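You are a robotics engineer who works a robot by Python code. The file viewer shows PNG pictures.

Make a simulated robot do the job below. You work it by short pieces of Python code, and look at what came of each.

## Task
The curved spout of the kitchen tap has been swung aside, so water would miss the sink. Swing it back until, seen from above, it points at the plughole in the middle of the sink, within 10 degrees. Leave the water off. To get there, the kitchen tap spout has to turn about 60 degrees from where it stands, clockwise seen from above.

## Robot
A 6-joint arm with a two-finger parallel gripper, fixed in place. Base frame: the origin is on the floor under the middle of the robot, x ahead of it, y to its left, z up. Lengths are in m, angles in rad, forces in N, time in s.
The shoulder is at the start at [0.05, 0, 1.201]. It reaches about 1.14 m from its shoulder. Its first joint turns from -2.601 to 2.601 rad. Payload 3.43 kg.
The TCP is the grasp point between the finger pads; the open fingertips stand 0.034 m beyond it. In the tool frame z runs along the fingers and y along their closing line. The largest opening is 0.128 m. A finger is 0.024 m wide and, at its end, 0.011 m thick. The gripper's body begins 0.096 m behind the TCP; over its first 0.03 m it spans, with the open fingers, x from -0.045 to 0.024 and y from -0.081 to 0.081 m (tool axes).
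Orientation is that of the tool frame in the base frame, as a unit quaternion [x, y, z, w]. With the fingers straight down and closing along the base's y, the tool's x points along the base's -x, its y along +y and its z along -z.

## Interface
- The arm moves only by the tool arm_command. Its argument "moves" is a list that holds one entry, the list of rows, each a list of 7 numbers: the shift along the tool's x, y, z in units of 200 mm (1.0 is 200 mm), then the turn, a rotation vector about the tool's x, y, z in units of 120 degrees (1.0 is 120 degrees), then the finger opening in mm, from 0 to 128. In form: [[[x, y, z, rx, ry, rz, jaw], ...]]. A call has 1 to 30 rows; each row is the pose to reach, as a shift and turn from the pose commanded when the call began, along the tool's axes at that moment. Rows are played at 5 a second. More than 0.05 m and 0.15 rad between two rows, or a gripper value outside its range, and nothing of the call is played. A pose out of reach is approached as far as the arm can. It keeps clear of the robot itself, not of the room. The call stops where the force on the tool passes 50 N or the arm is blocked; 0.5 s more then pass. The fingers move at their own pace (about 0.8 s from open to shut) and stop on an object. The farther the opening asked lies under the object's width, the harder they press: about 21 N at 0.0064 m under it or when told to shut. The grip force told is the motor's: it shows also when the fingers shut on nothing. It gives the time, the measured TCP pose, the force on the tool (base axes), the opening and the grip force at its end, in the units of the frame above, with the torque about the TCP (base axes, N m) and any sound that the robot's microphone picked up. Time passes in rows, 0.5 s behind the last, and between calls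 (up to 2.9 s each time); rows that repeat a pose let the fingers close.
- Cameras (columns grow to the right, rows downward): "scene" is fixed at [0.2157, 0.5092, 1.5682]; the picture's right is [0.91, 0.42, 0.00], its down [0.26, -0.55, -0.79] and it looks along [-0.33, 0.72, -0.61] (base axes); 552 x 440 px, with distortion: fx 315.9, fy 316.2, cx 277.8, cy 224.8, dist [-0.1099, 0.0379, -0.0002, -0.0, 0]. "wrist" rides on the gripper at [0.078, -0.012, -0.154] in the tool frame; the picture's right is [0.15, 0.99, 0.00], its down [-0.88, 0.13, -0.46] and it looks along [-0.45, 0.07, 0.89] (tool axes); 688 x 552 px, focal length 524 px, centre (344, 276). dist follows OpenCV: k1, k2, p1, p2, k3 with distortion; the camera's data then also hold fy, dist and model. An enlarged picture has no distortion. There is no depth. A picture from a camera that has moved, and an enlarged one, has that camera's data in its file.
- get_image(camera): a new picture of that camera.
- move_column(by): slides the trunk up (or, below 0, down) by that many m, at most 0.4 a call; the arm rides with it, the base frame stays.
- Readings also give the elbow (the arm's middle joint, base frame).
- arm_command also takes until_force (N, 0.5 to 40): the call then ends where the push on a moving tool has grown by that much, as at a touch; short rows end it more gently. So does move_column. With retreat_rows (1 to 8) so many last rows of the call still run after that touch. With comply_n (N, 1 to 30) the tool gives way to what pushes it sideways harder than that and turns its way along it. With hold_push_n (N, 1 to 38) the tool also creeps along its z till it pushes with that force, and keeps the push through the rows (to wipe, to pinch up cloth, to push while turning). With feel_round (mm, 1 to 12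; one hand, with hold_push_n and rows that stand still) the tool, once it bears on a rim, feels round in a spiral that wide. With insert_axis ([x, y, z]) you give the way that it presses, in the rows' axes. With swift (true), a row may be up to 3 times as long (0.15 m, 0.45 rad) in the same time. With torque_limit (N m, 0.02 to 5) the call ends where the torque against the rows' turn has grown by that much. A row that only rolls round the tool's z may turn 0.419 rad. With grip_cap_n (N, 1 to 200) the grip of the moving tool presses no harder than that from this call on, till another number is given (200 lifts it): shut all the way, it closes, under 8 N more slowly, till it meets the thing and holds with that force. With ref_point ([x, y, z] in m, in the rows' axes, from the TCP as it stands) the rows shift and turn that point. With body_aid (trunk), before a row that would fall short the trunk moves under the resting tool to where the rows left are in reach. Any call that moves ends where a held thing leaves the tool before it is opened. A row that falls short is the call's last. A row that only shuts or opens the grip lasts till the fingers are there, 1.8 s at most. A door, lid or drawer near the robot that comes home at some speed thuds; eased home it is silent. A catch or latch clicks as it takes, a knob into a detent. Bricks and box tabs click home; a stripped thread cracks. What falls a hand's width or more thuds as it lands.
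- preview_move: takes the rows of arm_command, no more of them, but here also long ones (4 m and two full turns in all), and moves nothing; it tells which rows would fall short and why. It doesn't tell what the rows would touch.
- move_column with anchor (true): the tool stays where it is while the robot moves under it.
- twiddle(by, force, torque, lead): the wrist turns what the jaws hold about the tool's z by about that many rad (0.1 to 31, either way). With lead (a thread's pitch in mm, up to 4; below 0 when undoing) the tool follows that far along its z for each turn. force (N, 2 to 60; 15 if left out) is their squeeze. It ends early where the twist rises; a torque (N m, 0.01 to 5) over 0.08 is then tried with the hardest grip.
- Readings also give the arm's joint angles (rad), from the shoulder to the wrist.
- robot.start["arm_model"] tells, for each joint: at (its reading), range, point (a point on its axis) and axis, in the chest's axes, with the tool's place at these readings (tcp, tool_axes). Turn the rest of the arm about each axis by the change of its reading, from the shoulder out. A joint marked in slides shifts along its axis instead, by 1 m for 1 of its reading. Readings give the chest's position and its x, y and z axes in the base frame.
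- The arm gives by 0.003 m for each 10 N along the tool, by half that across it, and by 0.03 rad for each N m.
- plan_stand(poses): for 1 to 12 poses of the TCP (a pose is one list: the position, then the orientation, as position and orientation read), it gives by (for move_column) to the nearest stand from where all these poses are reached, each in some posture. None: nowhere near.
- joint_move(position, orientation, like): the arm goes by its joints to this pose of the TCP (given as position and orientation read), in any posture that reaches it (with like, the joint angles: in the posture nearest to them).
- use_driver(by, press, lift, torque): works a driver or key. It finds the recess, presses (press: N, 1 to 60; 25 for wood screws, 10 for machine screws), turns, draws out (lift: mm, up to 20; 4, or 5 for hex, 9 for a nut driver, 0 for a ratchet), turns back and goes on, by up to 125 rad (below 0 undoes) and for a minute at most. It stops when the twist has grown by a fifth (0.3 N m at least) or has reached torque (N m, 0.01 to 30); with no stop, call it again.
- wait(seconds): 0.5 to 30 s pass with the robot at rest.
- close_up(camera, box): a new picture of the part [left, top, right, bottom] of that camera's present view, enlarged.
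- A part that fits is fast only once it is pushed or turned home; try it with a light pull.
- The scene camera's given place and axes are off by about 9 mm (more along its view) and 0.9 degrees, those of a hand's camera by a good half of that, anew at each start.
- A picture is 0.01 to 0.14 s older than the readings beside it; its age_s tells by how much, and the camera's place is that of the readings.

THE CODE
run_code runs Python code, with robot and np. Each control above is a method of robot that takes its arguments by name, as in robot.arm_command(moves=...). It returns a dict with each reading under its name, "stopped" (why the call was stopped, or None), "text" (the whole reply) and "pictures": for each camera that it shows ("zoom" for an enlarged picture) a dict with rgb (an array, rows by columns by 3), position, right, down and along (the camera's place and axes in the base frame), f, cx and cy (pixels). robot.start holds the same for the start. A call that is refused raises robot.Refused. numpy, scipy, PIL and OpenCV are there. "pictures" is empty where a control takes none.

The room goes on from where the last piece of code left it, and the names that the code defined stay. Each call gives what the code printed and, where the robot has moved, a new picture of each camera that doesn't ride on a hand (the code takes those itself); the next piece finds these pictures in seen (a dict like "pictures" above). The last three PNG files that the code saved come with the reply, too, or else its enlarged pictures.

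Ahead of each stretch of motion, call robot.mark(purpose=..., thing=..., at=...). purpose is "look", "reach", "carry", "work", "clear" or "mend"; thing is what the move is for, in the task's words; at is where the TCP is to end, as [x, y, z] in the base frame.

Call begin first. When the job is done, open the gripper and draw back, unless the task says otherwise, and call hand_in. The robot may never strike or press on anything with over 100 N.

Request:
begin()

```text
The code runs in /workdir/runs/start0.
time: 0.0
position: [-0.0419, 0.6312, 1.2552]
orientation: [-0.001, 1.0, 0.001, 0.0]
ft_force: [0.0, -0.7, 0.0]
torque: [-0.02, -0.02, 0.01]
grip_width: 0.1282
finger_force: 0.1
joint angles: [-1.714, 2.011, 0.0, 0.187, 0.0, -2.011, 1.716]
elbow: [-0.0296, 0.5444, 1.4584]
trunk travel left (down, up): [-0.676, 0.034]
chest position: [0.0001, -0.0003, 1.2007]
chest axes: [[1.0, 0.0, 0.0002], [0.0, 1.0, -0.0001], [-0.0002, 0.0001, 1.0]]
at 0 s; pictures: scene
```

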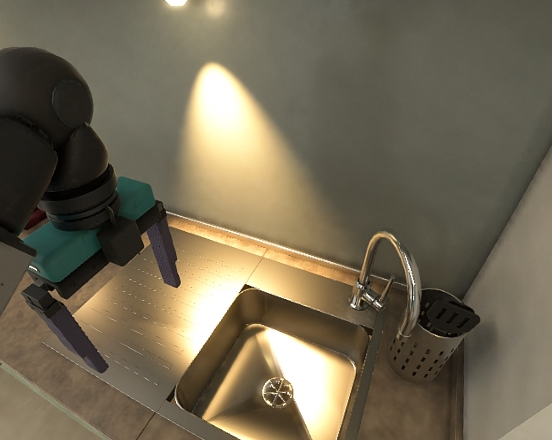

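```python
from PIL import Image
import json
s=robot.start
print({k:v for k,v in s.items() if k not in('pictures',)})
for k,p in s['pictures'].items(): print(k,{a:b for a,b in p.items() if a!='rgb'})
w=robot.get_image(camera='wrist'); print(w['text'])
W0=w['pictures']['wrist']; print({a:b for a,b in W0.items() if a!='rgb'})
Image.fromarray(W0['rgb']).save('w0.png')
z=robot.close_up(camera='scene',box=[320,215,490,395]); Z0=z['pictures']['zoom']; print({a:b for a,b in Z0.items() if a!='rgb'},Z0['rgb'].shape)
Image.fromarray(Z0['rgb']).save('z0.png')
z=robot.close_up(camera='scene',box=[150,210,440,440]); Z1=z['pictures']['zoom']; print({a:b for a,b in Z1.items() if a!='rgb'},Z1['rgb'].shape)
Image.fromarray(Z1['rgb']).save('z1.png')
```

```text
{'stopped': None, 'text': 'time: 0.0\nposition: [-0.0419, 0.6312, 1.2552]\norientation: [-0.001, 1.0, 0.001, 0.0]\nft_force: [0.0, -0.7, 0.0]\ntorque: [-0.02, -0.02, 0.01]\ngrip_width: 0.1282\nfinger_force: 0.1\njoint angles: [-1.714, 2.011, 0.0, 0.187, 0.0, -2.011, 1.716]\nelbow: [-0.0296, 0.5444, 1.4584]\ntrunk travel left (down, up): [-0.676, 0.034]\nchest position: [0.0001, -0.0003, 1.2007]\nchest axes: [[1.0, 0.0, 0.0002], [0.0, 1.0, -0.0001], [-0.0002, 0.0001, 1.0]]', 'time': 0.0, 'position': [-0.0419, 0.6312, 1.2552], 'orientation': [-0.001, 1.0, 0.001, 0.0], 'ft_force': [0.0, -0.7, 0.0], 'torque': [-0.02, -0.02, 0.01], 'grip_width': 0.1282, 'finger_force': 0.1, 'joint angles': [-1.714, 2.011, 0.0, 0.187, 0.0, -2.011, 1.716], 'elbow': [-0.0296, 0.5444, 1.4584], 'trunk travel left (down, up)': [-0.676, 0.034], 'chest position': [0.0001, -0.0003, 1.2007], 'chest axes': [[1.0, 0.0, 0.0002], [0.0, 1.0, -0.0001], [-0.0002, 0.0001, 1.0]], 'arm_model': {'at': [-1.71479, 2.01079, 0.0, 0.18623, 0.00035, -2.0101, 1.71479], 'range': [[-2.56563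, 2.56563], [0.66323, 2.40855], [0.0, 0.0], [0.0, 0.38397], [-2.86234, 2.86234], [-2.00713, 2.00713], [-3.00197, 3.00197]], 'point': [[0.0503, -0.0001, -0.1299], [0.0503, -0.0001, 0.0001], [-0.0016, 0.3581, 0.1706], [-0.0283, 0.5427, 0.2584], [-0.0283, 0.5427, 0.2584], [-0.0413, 0.6322, 0.301], [-0.0413, 0.6322, 0.236]], 'axis': [[-0.0002, 0.0001, -1.0], [0.9897, 0.1434, -0.0002], [0.0, 0.0, 0.0], [-0.1296, 0.8954, 0.426], [-0.1296, 0.8954, 0.426], [0.9896, 0.1435, -0.0005], [-0.0006, 0.0008, -1.0]], 'slides': [False, False, False, True, False, False, False], 'tcp': [-0.0414, 0.6324, 0.055], 'tool_axes': [[-1.0, 0.0, 0.0006], [0.0, 1.0, 0.0008], [-0.0006, 0.0008, -1.0]]}}
scene {'position': array([0.2157, 0.5092, 1.5682]), 'right': array([0.9065, 0.4222, 0.    ]), 'down': array([ 0.2578, -0.5535, -0.7919]), 'along': array([-0.3344,  0.7179, -0.6106]), 'f': 315.9, 'cx': 277.8, 'cy': 224.8, 'fy': 316.2, 'dist': array([-0.1099,  0.0379, -0.0002, -0.    ,  0.    ]), 'model': 'radial', 'age_s': 0.102}
wrist {'position': array([-0.1191,  0.6213,  1.4072]), 'right': array([-0.1469,  0.9891,  0.0015]), 'down': array([0.8803, 0.1301, 0.4562]), 'along': array([ 0.4511,  0.0683, -0.8898]), 'f': 523.6, 'cx': 344.0, 'cy': 276.0, 'age_s': 0.112}
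taken
{'position': array([-0.1191,  0.6213,  1.4072]), 'right': array([-0.1469,  0.9891,  0.0015]), 'down': array([0.8803, 0.1301, 0.4562]), 'along': array([ 0.4511,  0.0683, -0.8898]), 'f': 523.6, 'cx': 344.0, 'cy': 276.0, 'age_s': 0.112}
{'position': array([0.2157, 0.5092, 1.5682]), 'right': array([0.9065, 0.4222, 0.    ]), 'down': array([ 0.2578, -0.5535, -0.7919]), 'along': array([-0.3344,  0.7179, -0.6106]), 'f': 727.4, 'cx': -34.4, 'cy': 23.4, 'age_s': 0.102} (443, 552, 3)
{'position': array([0.2157, 0.5092, 1.5682]), 'right': array([0.9065, 0.4222, 0.    ]), 'down': array([ 0.2578, -0.5535, -0.7919]), 'along': array([-0.3344,  0.7179, -0.6106]), 'f': 563.6, 'cx': 242.2, 'cy': 29.6, 'age_s': 0.102} (443, 552, 3)
at 0 s; pictures: w0.png, z0.png, z1.png
```

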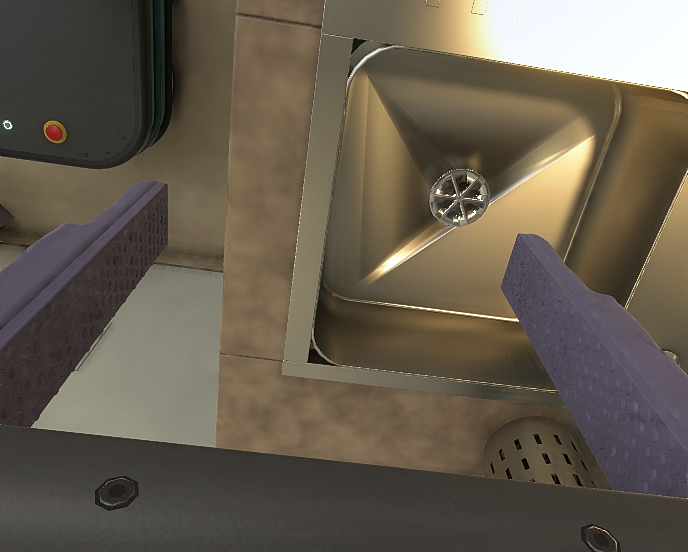

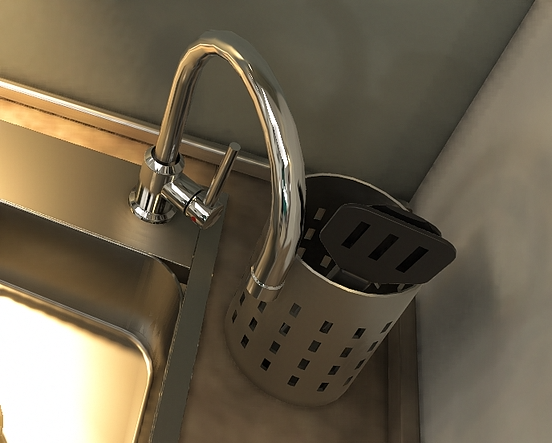

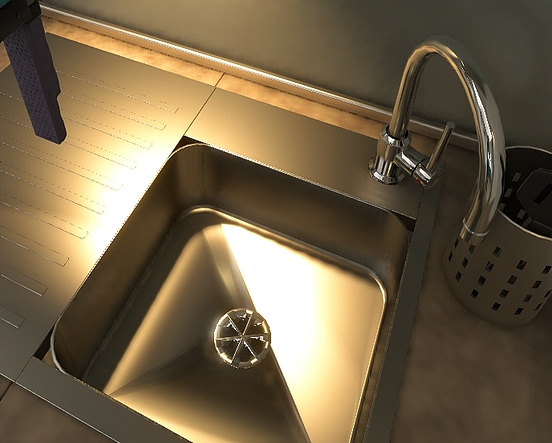

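```python
import cv2
def ray(P,u,v):
    if 'dist' in P:
        K=np.array([[P['f'],0,P['cx']],[0,P['fy'],P['cy']],[0,0,1]])
        x,y=cv2.undistortPoints(np.array([[[u,v]]],float),K,np.array(P['dist']))[0,0]
    else: x,y=(u-P['cx'])/P['f'],(v-P['cy'])/P['f']
    d=np.array(P['along'])+x*np.array(P['right'])+y*np.array(P['down'])
    return np.array(P['position']),d/np.linalg.norm(d)
def tri(*rs):
    A=np.zeros((3,3));b=np.zeros(3)
    for o,d in rs:
        M=np.eye(3)-np.outer(d,d);A+=M;b+=M@o
    p=np.linalg.solve(A,b)
    return p,[float(np.linalg.norm(np.cross(p-o,d))) for o,d in rs]
def onz(r,z):
    o,d=r;return o+d*(z-o[2])/d[2]
def proj(P,p):
    q=np.atleast_2d(p)-np.array(P['position'])
    z=q@P['along'];x=q@P['right']/z;y=q@P['down']/z
    if 'dist' in P:
        k=P['dist'];r2=x*x+y*y;g=1+k[0]*r2+k[1]*r2*r2;x=x*g;y=y*g
    return np.c_[x*P['f']+P['cx'],y*P.get('fy',P['f'])+P['cy']]
np.set_printoptions(precision=4,suppress=True)
print('drain',tri(ray(W0,459,197),ray(Z1,242,338)))
print('corner NL',tri(ray(W0,353,39),ray(Z1,33,357)))
for z in (0.88,0.9,0.92,0.95):
    print(z,'base',onz(ray(Z0,153,203),z),'FL',onz(ray(Z1,184,135),z),'FR',onz(ray(Z1,417,220),z),'NR w',onz(ray(W0,308,363),z),'NL',onz(ray(W0,353,39),z),onz(ray(Z1,33,357),z))
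z=robot.close_up(camera='scene',box=[335,255,425,327]); Z2=z['pictures']['zoom']
Image.fromarray(Z2['rgb']).resize((1104,886),Image.LANCZOS).save('z2.png')
z=robot.close_up(camera='scene',box=[320,225,465,342]); Z3=z['pictures']['zoom']
Image.fromarray(Z3['rgb']).resize((1104,886),Image.LANCZOS).save('z3.png')
z=robot.close_up(camera='wrist',box=[450,310,688,500]); Z4=z['pictures']['zoom']
Image.fromarray(Z4['rgb']).save('z4.png')
```

```text
drain (array([0.0692, 0.8053, 0.7899]), [0.0126107625892849, 0.012610762589285087])
corner NL (array([-0.0943,  0.6414,  0.9377]), [0.009420577520498062, 0.009420577520498087])
0.88 base [0.1839 1.0983 0.88  ] FL [-0.1288  1.027   0.88  ] FR [0.2422 1.0279 0.88  ] NR w [0.2743 0.6355 0.88  ] NL [-0.095  0.634  0.88 ] [-0.1193  0.6632  0.88  ]
0.9 base [0.1849 1.0812 0.9   ] FL [-0.1188  1.0119  0.9   ] FR [0.2415 1.0128 0.9   ] NR w [0.2594 0.635  0.9   ] NL [-0.0959  0.6335  0.9   ] [-0.1095  0.6588  0.9   ]
0.92 base [0.1858 1.064  0.92  ] FL [-0.1088  0.9969  0.92  ] FR [0.2407 0.9978 0.92  ] NR w [0.2444 0.6344 0.92  ] NL [-0.0968  0.633   0.92  ] [-0.0998  0.6543  0.92  ]
0.95 base [0.1872 1.0384 0.95  ] FL [-0.0938  0.9743  0.95  ] FR [0.2395 0.9751 0.95  ] NR w [0.2221 0.6336 0.95  ] NL [-0.0982  0.6323  0.95  ] [-0.0852  0.6476  0.95  ]
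at 0 s; pictures: z2.png, z3.png, z4.png
```

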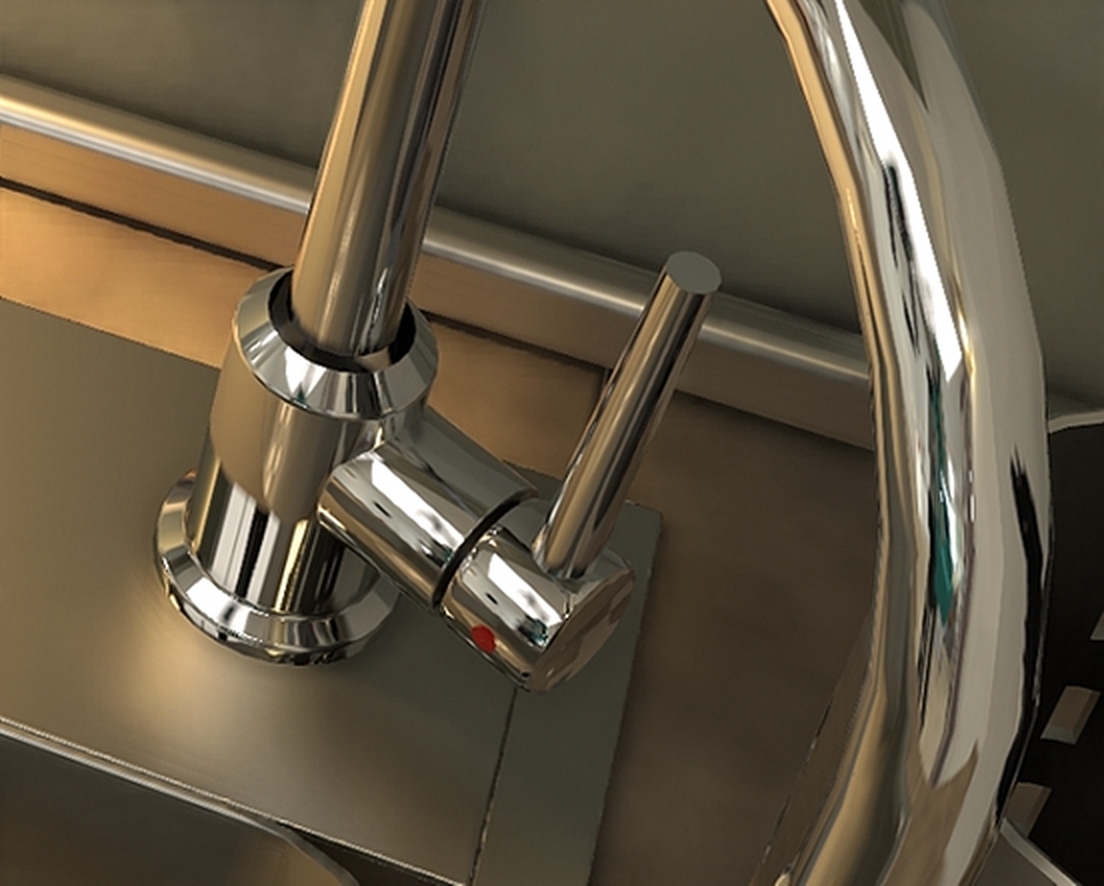

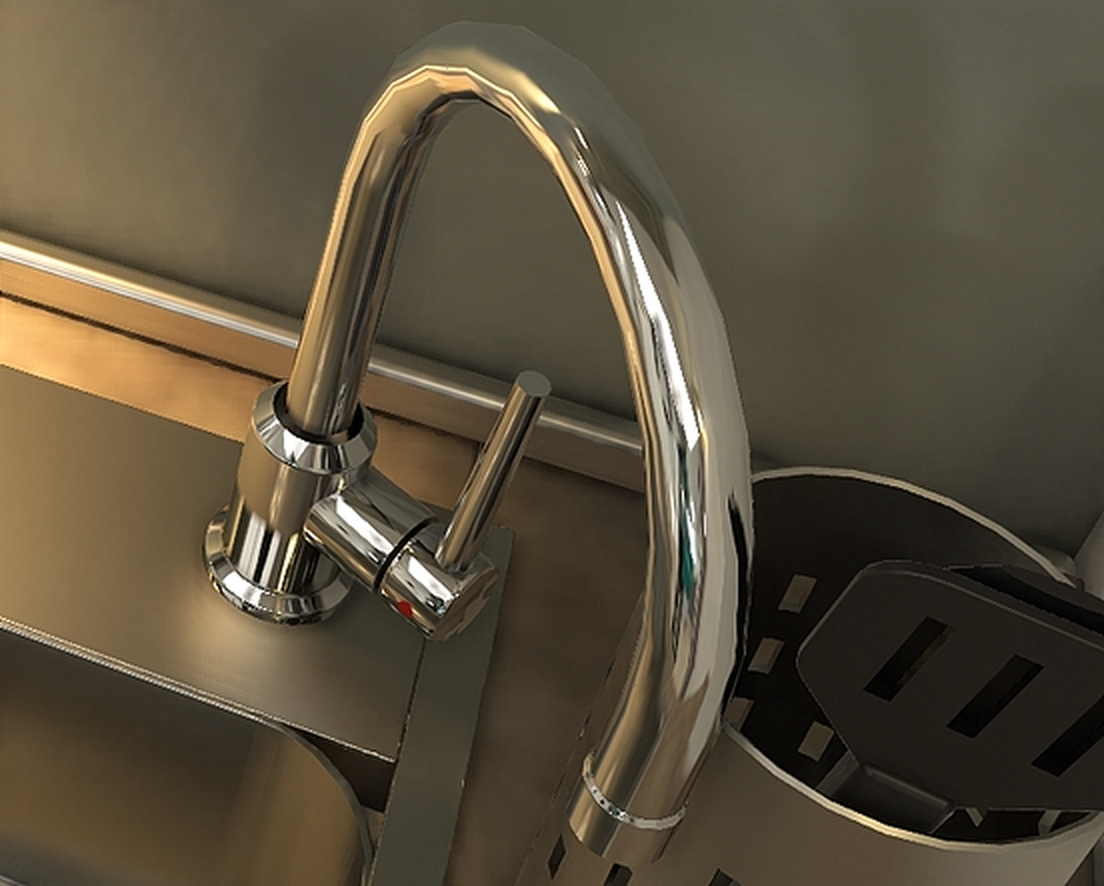

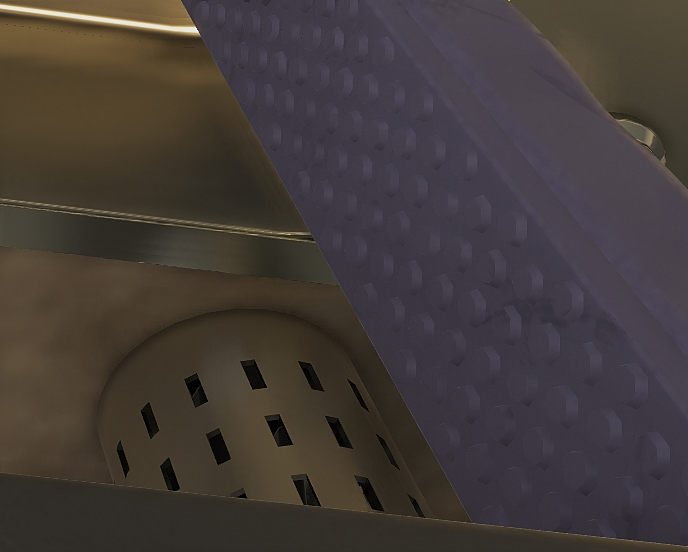

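```python
def cu(cam,box,name,scale=2):
    P=robot.close_up(camera=cam,box=box)['pictures']['zoom']
    h,w=P['rgb'].shape[:2]
    im=Image.fromarray(P['rgb']).resize((w*scale,h*scale),Image.LANCZOS); im.save(name)
    Q=dict(P);Q['rgb']=np.array(im);Q['f']=P['f']*scale;Q['cx']=(P['cx']+.5)*scale-.5;Q['cy']=(P['cy']+.5)*scale-.5
    return Q
def up(P,scale=2):
    h,w=P['rgb'].shape[:2]
    im=Image.fromarray(P['rgb']).resize((w*scale,h*scale),Image.LANCZOS)
    Q=dict(P);Q['rgb']=np.array(im);Q['f']=P['f']*scale;Q['cx']=(P['cx']+.5)*scale-.5;Q['cy']=(P['cy']+.5)*scale-.5
    if 'fy' in P:Q['fy']=P['fy']*scale
    return Q
Z3u=up(Z3);Z2u=up(Z2)
B=onz(ray(Z3u,277,560),0.93);print(B)
pts=[(322,420),(350,290),(378,180),(410,100),(470,60),(550,100),(620,190),(675,310),(697,450),(697,600),(670,720),(635,790),(615,830)]
for a in (-45,-55,-65):
    u=np.array([np.cos(np.radians(a)),np.sin(np.radians(a)),0]);n=np.array([-u[1],u[0],0])
    out=[]
    for p in pts:
        o,d=ray(Z3u,*p);q=o+d*((B-o)@n)/(d@n);out.append([(q-B)@u,*q,np.linalg.norm(q-o)])
    print(a);print(np.array(out))
print(Z3u['f'])
A1=cu('scene',[90,330,228,440],'a1.png')
A2=cu('wrist',[210,0,510,240],'a2.png')
A3=cu('scene',[330,270,543,440],'a3.png')
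```

```text
[0.1853 1.055  0.93  ]
-45
[[0.005  0.1888 1.0515 1.0075 0.7806]
 [0.0031 0.1875 1.0528 1.0654 0.741 ]
 [0.0035 0.1877 1.0526 1.112  0.71  ]
 [0.0084 0.1912 1.0491 1.1473 0.6851]
 [0.0272 0.2045 1.0358 1.1765 0.6564]
 [0.0586 0.2267 1.0136 1.187  0.6323]
 [0.0891 0.2483 0.992  1.1814 0.6195]
 [0.1167 0.2678 0.9725 1.1648 0.6165]
 [0.137  0.2821 0.9582 1.1347 0.6276]
 [0.153  0.2935 0.9468 1.0948 0.6494]
 [0.1595 0.298  0.9423 1.0522 0.6786]
 [0.1583 0.2972 0.9431 1.0186 0.705 ]
 [0.1576 0.2967 0.9436 0.9982 0.7212]]
-55
[[0.0062 0.1888 1.0499 1.0091 0.7782]
 [0.0039 0.1875 1.0518 1.0664 0.7396]
 [0.0044 0.1878 1.0515 1.113  0.7086]
 [0.0105 0.1913 1.0464 1.1494 0.6816]
 [0.0338 0.2047 1.0273 1.1828 0.6458]
 [0.0716 0.2263 0.9964 1.2    0.6107]
 [0.107  0.2466 0.9674 1.2011 0.5879]
 [0.1379 0.2644 0.9421 1.1913 0.576 ]
 [0.16   0.2771 0.9239 1.1677 0.5798]
 [0.1772 0.2869 0.9099 1.1348 0.5945]
 [0.184  0.2908 0.9043 1.0975 0.6191]
 [0.1828 0.2901 0.9053 1.0664 0.6436]
 [0.1821 0.2897 0.9059 1.0477 0.6586]]
-65
[[0.0088 0.189  1.0471 1.0121 0.7741]
 [0.0055 0.1876 1.05   1.0681 0.7372]
 [0.0062 0.1879 1.0494 1.1147 0.7059]
 [0.0148 0.1915 1.0416 1.1531 0.6756]
 [0.0467 0.205  1.0128 1.1937 0.6276]
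 [0.0957 0.2257 0.9683 1.2213 0.5755]
 [0.1391 0.244  0.929  1.2319 0.5386]
 [0.175  0.2592 0.8964 1.2311 0.5152]
 [0.1997 0.2697 0.874  1.2159 0.51  ]
 [0.2183 0.2775 0.8572 1.1918 0.5163]
 [0.2256 0.2806 0.8506 1.1615 0.535 ]
 [0.2243 0.2801 0.8517 1.1343 0.5566]
 [0.2235 0.2797 0.8524 1.1178 0.5699]]
2258.2
at 0 s; pictures: a1.png, a2.png, a3.png
```

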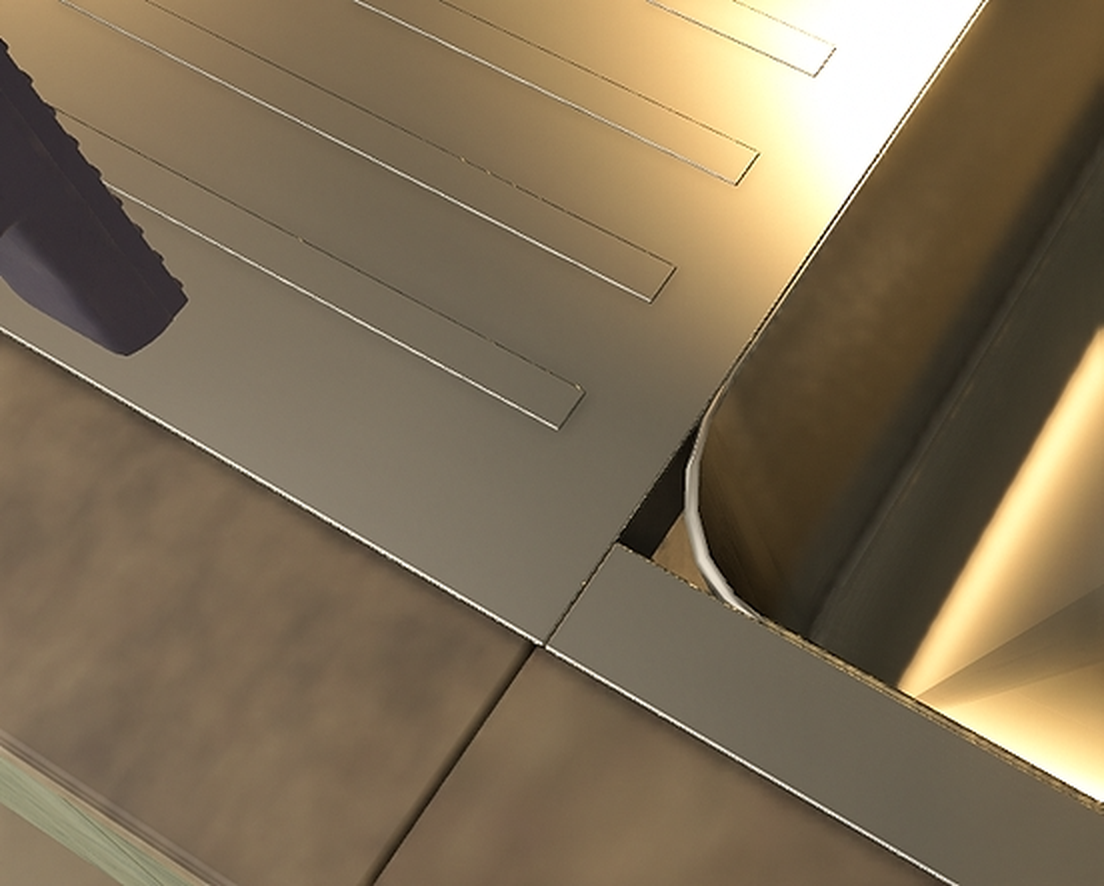

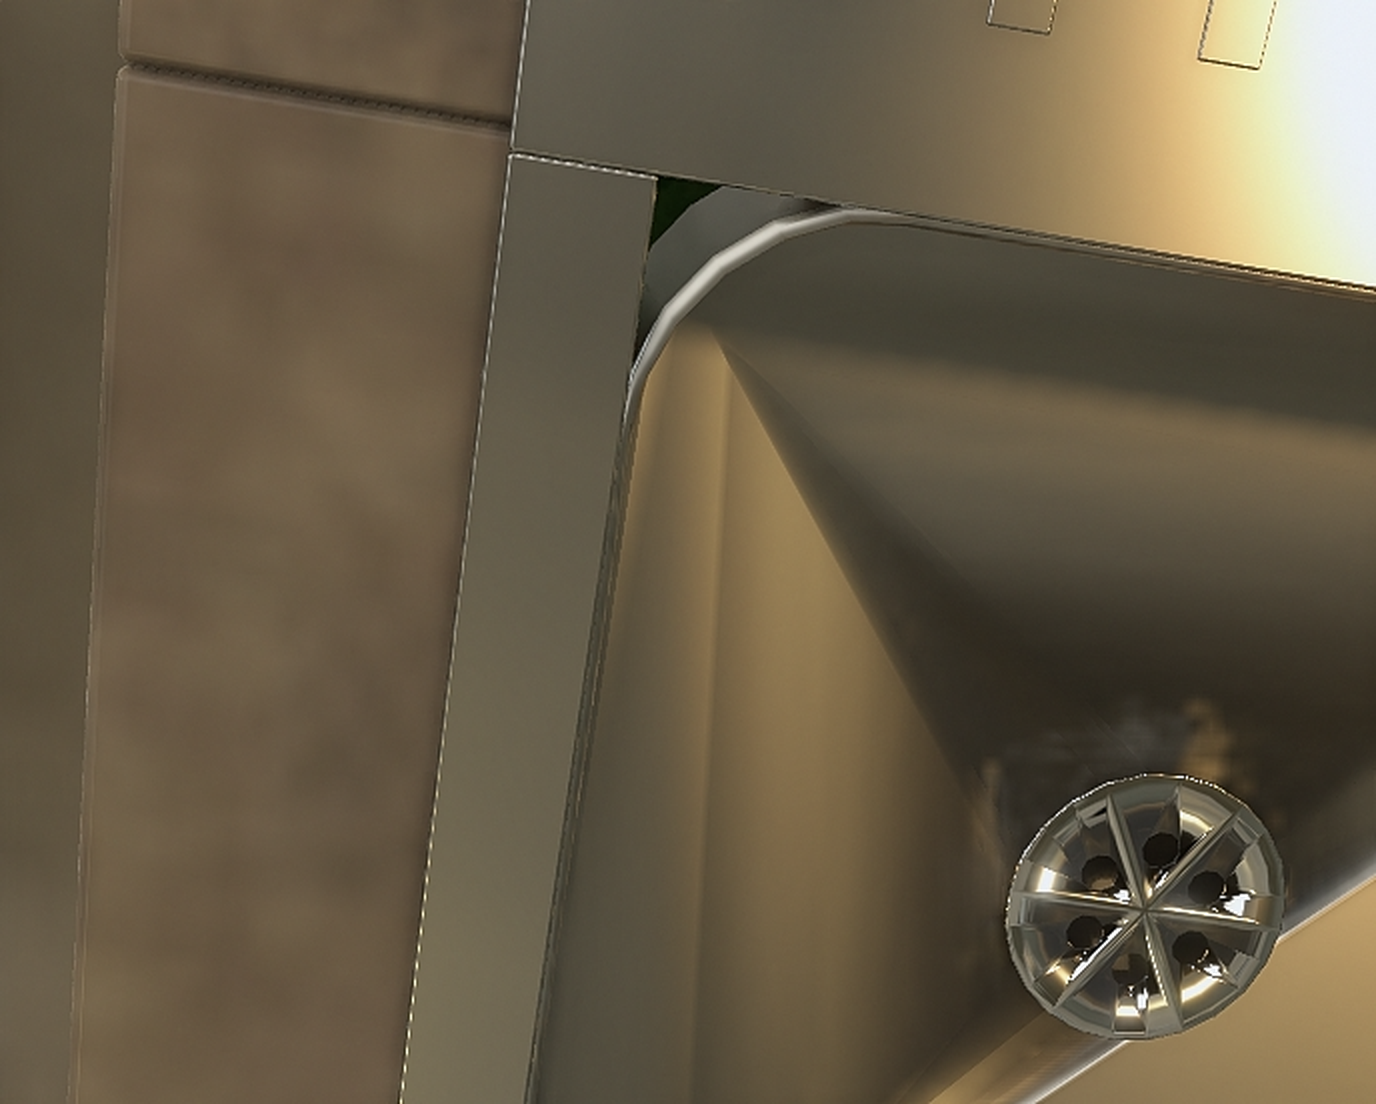

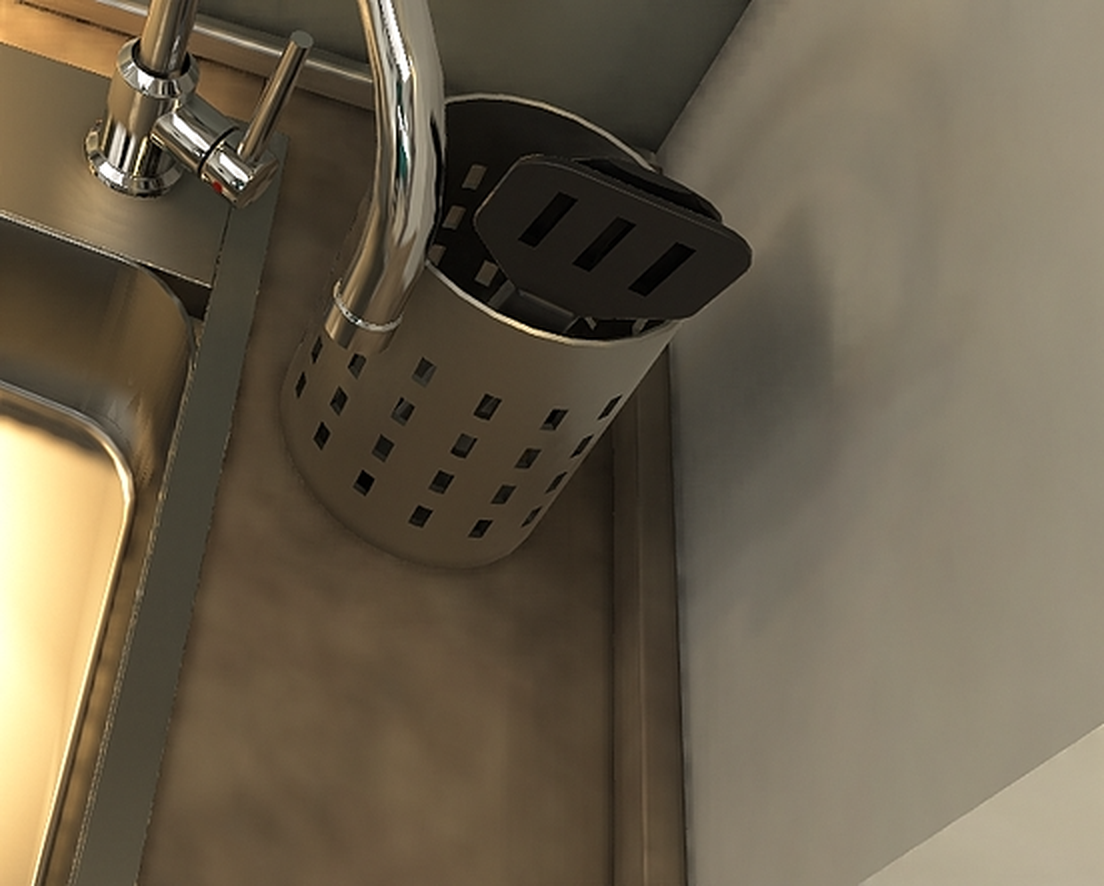

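```python
from scipy.spatial.transform import Rotation as R, Slerp
print('upstand',onz(ray(A3,613,700),.925),onz(ray(A3,612,450),.925),onz(ray(A3,682,700),.955))
print('wall floor',onz(ray(W0,190,268),0),onz(ray(W0,20,246),0))
print('holder bottom',[onz(ray(A3,*p),.925) for p in [(285,420),(330,520),(440,568),(515,545)]])
for z in (1.05,1.07,1.09):print('holder top',[onz(ray(A3,*p),z) for p in [(490,95),(430,262),(570,342),(680,318),(655,168)]])
for z in (1.1,1.15,1.2):print('spatula',[onz(ray(A3,*p),z) for p in [(475,220),(520,157),(750,245)]])
for a,b in [((617,543),(657,176)),((546,646),(511,153)),((557,429),(987,24)),((585,391),(1050,34)),((651,302),(1199,60)),((676,268),(1259,69))]:
    print(tri(ray(A1,*a),ray(A2,*b)))
def toolR(az,tilt):
    a,t=np.radians([az,tilt])
    z=np.array([np.cos(a)*np.cos(t),np.sin(a)*np.cos(t),-np.sin(t)])
    y=np.array([-np.sin(a),np.cos(a),0]);x=np.cross(y,z)
    return R.from_matrix(np.c_[x,y,z])
def rows_from(p0,R0,poses):
    return [[*(R0.inv().apply(np.array(p)-p0)/0.2),*((R0.inv()*Q).as_rotvec()/np.radians(120)),float(j)] for p,Q,j in poses]
def chk(p0,R0,poses):
    ps=[p0]+[p for p,_,_ in poses];Rs=[R0]+[q for _,q,_ in poses]
    print(len(poses),'max step',max(np.linalg.norm(b-a) for a,b in zip(ps,ps[1:])),max((a.inv()*b).magnitude() for a,b in zip(Rs,Rs[1:])))
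def ease(n,k=0.25):
    t=(np.arange(n)+.5)/n;v=np.minimum(1,np.minimum(t,1-t)/k);return np.cumsum(v)/v.sum()
def line(p0,R0,j0,p1,R1,j1,n):
    sl=Slerp([0,1],R.concatenate([R0,R1]))
    return [(p0+(p1-p0)*s,sl(min(s,1)),j0+(j1-j0)*min(s,1)) for s in ease(n)]
p0=np.array(s['position']);R0=R.from_quat(s['orientation'])
p1=np.array([0.265,0.775,1.21]);R1=toolR(90,42)
poses=line(p0,R0,128,p1,R1,64,17);chk(p0,R0,poses)
print(robot.preview_move(moves=[rows_from(p0,R0,poses)])['text'])
test=[poses[5],poses[10],poses[-1],(np.array([.29,.905,1.1]),toolR(95,42),64),(np.array([.2,.872,1.1]),toolR(65,42),64),(np.array([.11,.89,1.1]),toolR(35,42),64)]
print(robot.preview_move(moves=[rows_from(p0,R0,test)])['text'])
```

```text
upstand [0.4208 0.8738 0.925 ] [0.4198 0.9866 0.925 ] [0.4349 0.8678 0.955 ]
wall floor [0.6351 0.269  0.    ] [ 0.6353 -0.2247 -0.    ]
holder bottom [array([0.2838, 0.939 , 0.925 ]), array([0.3091, 0.9002, 0.925 ]), array([0.3542, 0.8988, 0.925 ]), array([0.3824, 0.9226, 0.925 ])]
holder top [array([0.3291, 1.0538, 1.05  ]), array([0.3127, 0.9497, 1.05  ]), array([0.3652, 0.9346, 1.05  ]), array([0.404 , 0.9641, 1.05  ]), array([0.3962, 1.0403, 1.05  ])]
holder top [array([0.3247, 1.0328, 1.07  ]), array([0.309 , 0.9327, 1.07  ]), array([0.3594, 0.9182, 1.07  ]), array([0.3967, 0.9466, 1.07  ]), array([0.3892, 1.0198, 1.07  ])]
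holder top [array([0.3203, 1.0118, 1.09  ]), array([0.3053, 0.9157, 1.09  ]), array([0.3536, 0.9018, 1.09  ]), array([0.3895, 0.929 , 1.09  ]), array([0.3822, 0.9993, 1.09  ])]
spatula [array([0.317 , 0.9337, 1.1   ]), array([0.3309, 0.9726, 1.1   ]), array([0.4102, 0.965 , 1.1   ])]
spatula [array([0.3062, 0.8884, 1.15  ]), array([0.3186, 0.9231, 1.15  ]), array([0.3894, 0.9163, 1.15  ])]
spatula [array([0.2954, 0.843 , 1.2   ]), array([0.3063, 0.8736, 1.2   ]), array([0.3686, 0.8676, 1.2   ])]
(array([-0.0948,  0.6418,  0.9379]), [0.009781129996010735, 0.009781129996010768])
(array([-0.0945,  0.6153,  0.9381]), [0.009601087882379346, 0.009601087882379622])
(array([-0.1325,  0.6789,  0.9242]), [0.008645171940360973, 0.008645171940360796])
(array([-0.1325,  0.6902,  0.925 ]), [0.008679620968412731, 0.008679620968412655])
(array([-0.132 ,  0.7172,  0.9275]), [0.008394644217516633, 0.008394644217516163])
(array([-0.1321,  0.7281,  0.9282]), [0.008318674505528867, 0.008318674505528686])
17 max step 0.026786336947324053 0.13588636964657638
every row is in reach
every row is in reach
at 0 s; pictures: scene
```

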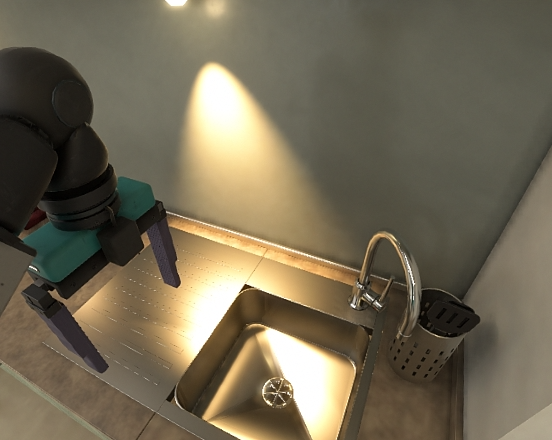

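```python
def width(P,e1,e2,q):
    o,a=ray(P,*e1);_,b=ray(P,*e2);_,c=ray(P,*q)
    n=np.cross(a,b);n/=np.linalg.norm(n);return abs(np.arcsin(n@c))
w1=width(Z2u,(292,280),(360,10),(445,160));w2=width(Z2u,(873,480),(876,600),(1052,520))
print(w1,w2,w1*0.745,w1*.745/w2)
for a in (-58,-61,-64,-67):
    u=np.array([np.cos(np.radians(a)),np.sin(np.radians(a)),0]);n=np.array([-u[1],u[0],0])
    o,d=ray(Z2u,963,520);q=o+d*((B-o)@n)/(d@n);print(a,q,np.linalg.norm(q-o))
```

```text
0.029483289844935305 0.03963722796764472 0.0219650509344768 0.5541520449514418
-58 [0.281  0.9019 1.1638] 0.5674555459642013
-61 [0.2785 0.8869 1.1793] 0.5457835573174932
-64 [0.2756 0.8698 1.1969] 0.5210466462655927
-67 [0.2723 0.8499 1.2173] 0.49237615161722986
at 0 s; pictures: none, as the robot has not moved
```

```python
p1=np.array([0.18,0.74,1.235]);R1=toolR(88,42)
poses=line(p0,R0,128,p1,R1,70,17);chk(p0,R0,poses)
robot.mark(purpose='reach',thing='kitchen tap spout',at=p1.tolist())
r=robot.arm_command(moves=[rows_from(p0,R0,poses)]);print(r['text'])
pc,Rc=p1,R1
r1=r
W1=robot.get_image(camera='wrist')['pictures']['wrist'];W1u=up(W1);Image.fromarray(W1u['rgb']).save('w1.png')
```

```text
17 max step 0.019425584447807703 0.1335790843645782
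time: 3.8
position: [0.181, 0.7407, 1.2347]
orientation: [-0.633, 0.658, 0.282, 0.293]
ft_force: [-1.1, -0.7, 0.2]
torque: [0.01, -0.01, -0.03]
grip_width: 0.0722
finger_force: 0.0
joint angles: [-1.353, 1.904, 0.0, 0.086, 0.152, -1.082, -0.192]
elbow: [0.1502, 0.4652, 1.3661]
joints allow a turn about the tool's z of: [3.142, -2.793]
trunk travel left (down, up): [-0.676, 0.034]
chest position: [0.0003, -0.0003, 1.2007]
chest axes: [[1.0, 0.0, 0.0001], [0.0, 1.0, -0.0001], [-0.0001, 0.0001, 1.0]]
at 4 s; pictures: scene, w1.png
```

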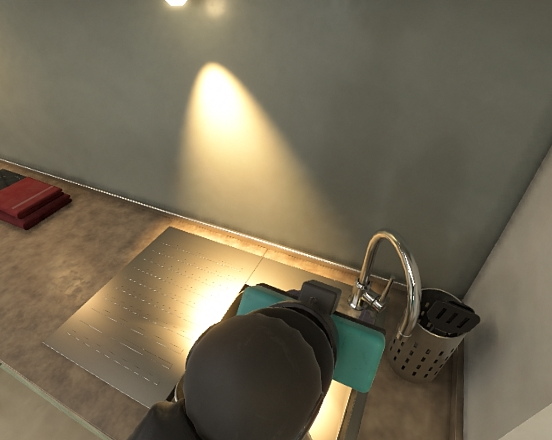

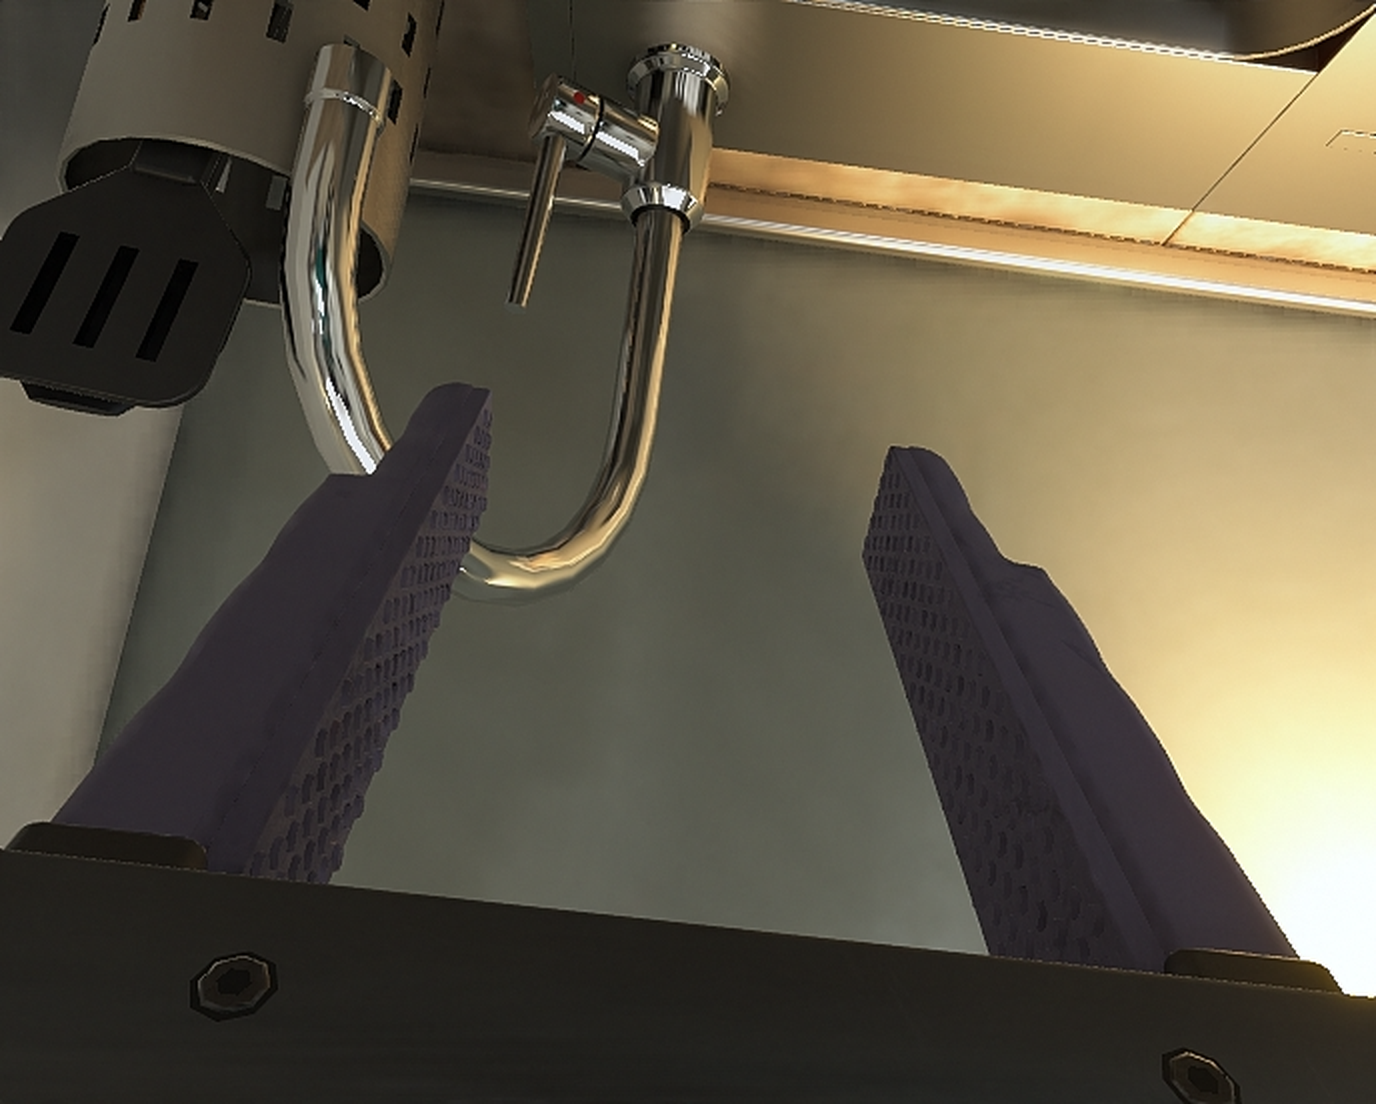

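```python
S1=seen['scene']
C1=cu('wrist',[120,0,400,224],'c1.png')
Z1u=up(Z1,2);Image.fromarray(Z1u['rgb']).save('z1u.png')
W0u=up(W0,2);Image.fromarray(W0u['rgb']).save('w0u.png')
```

```text
at 4 s; pictures: c1.png, z1u.png, w0u.png
```

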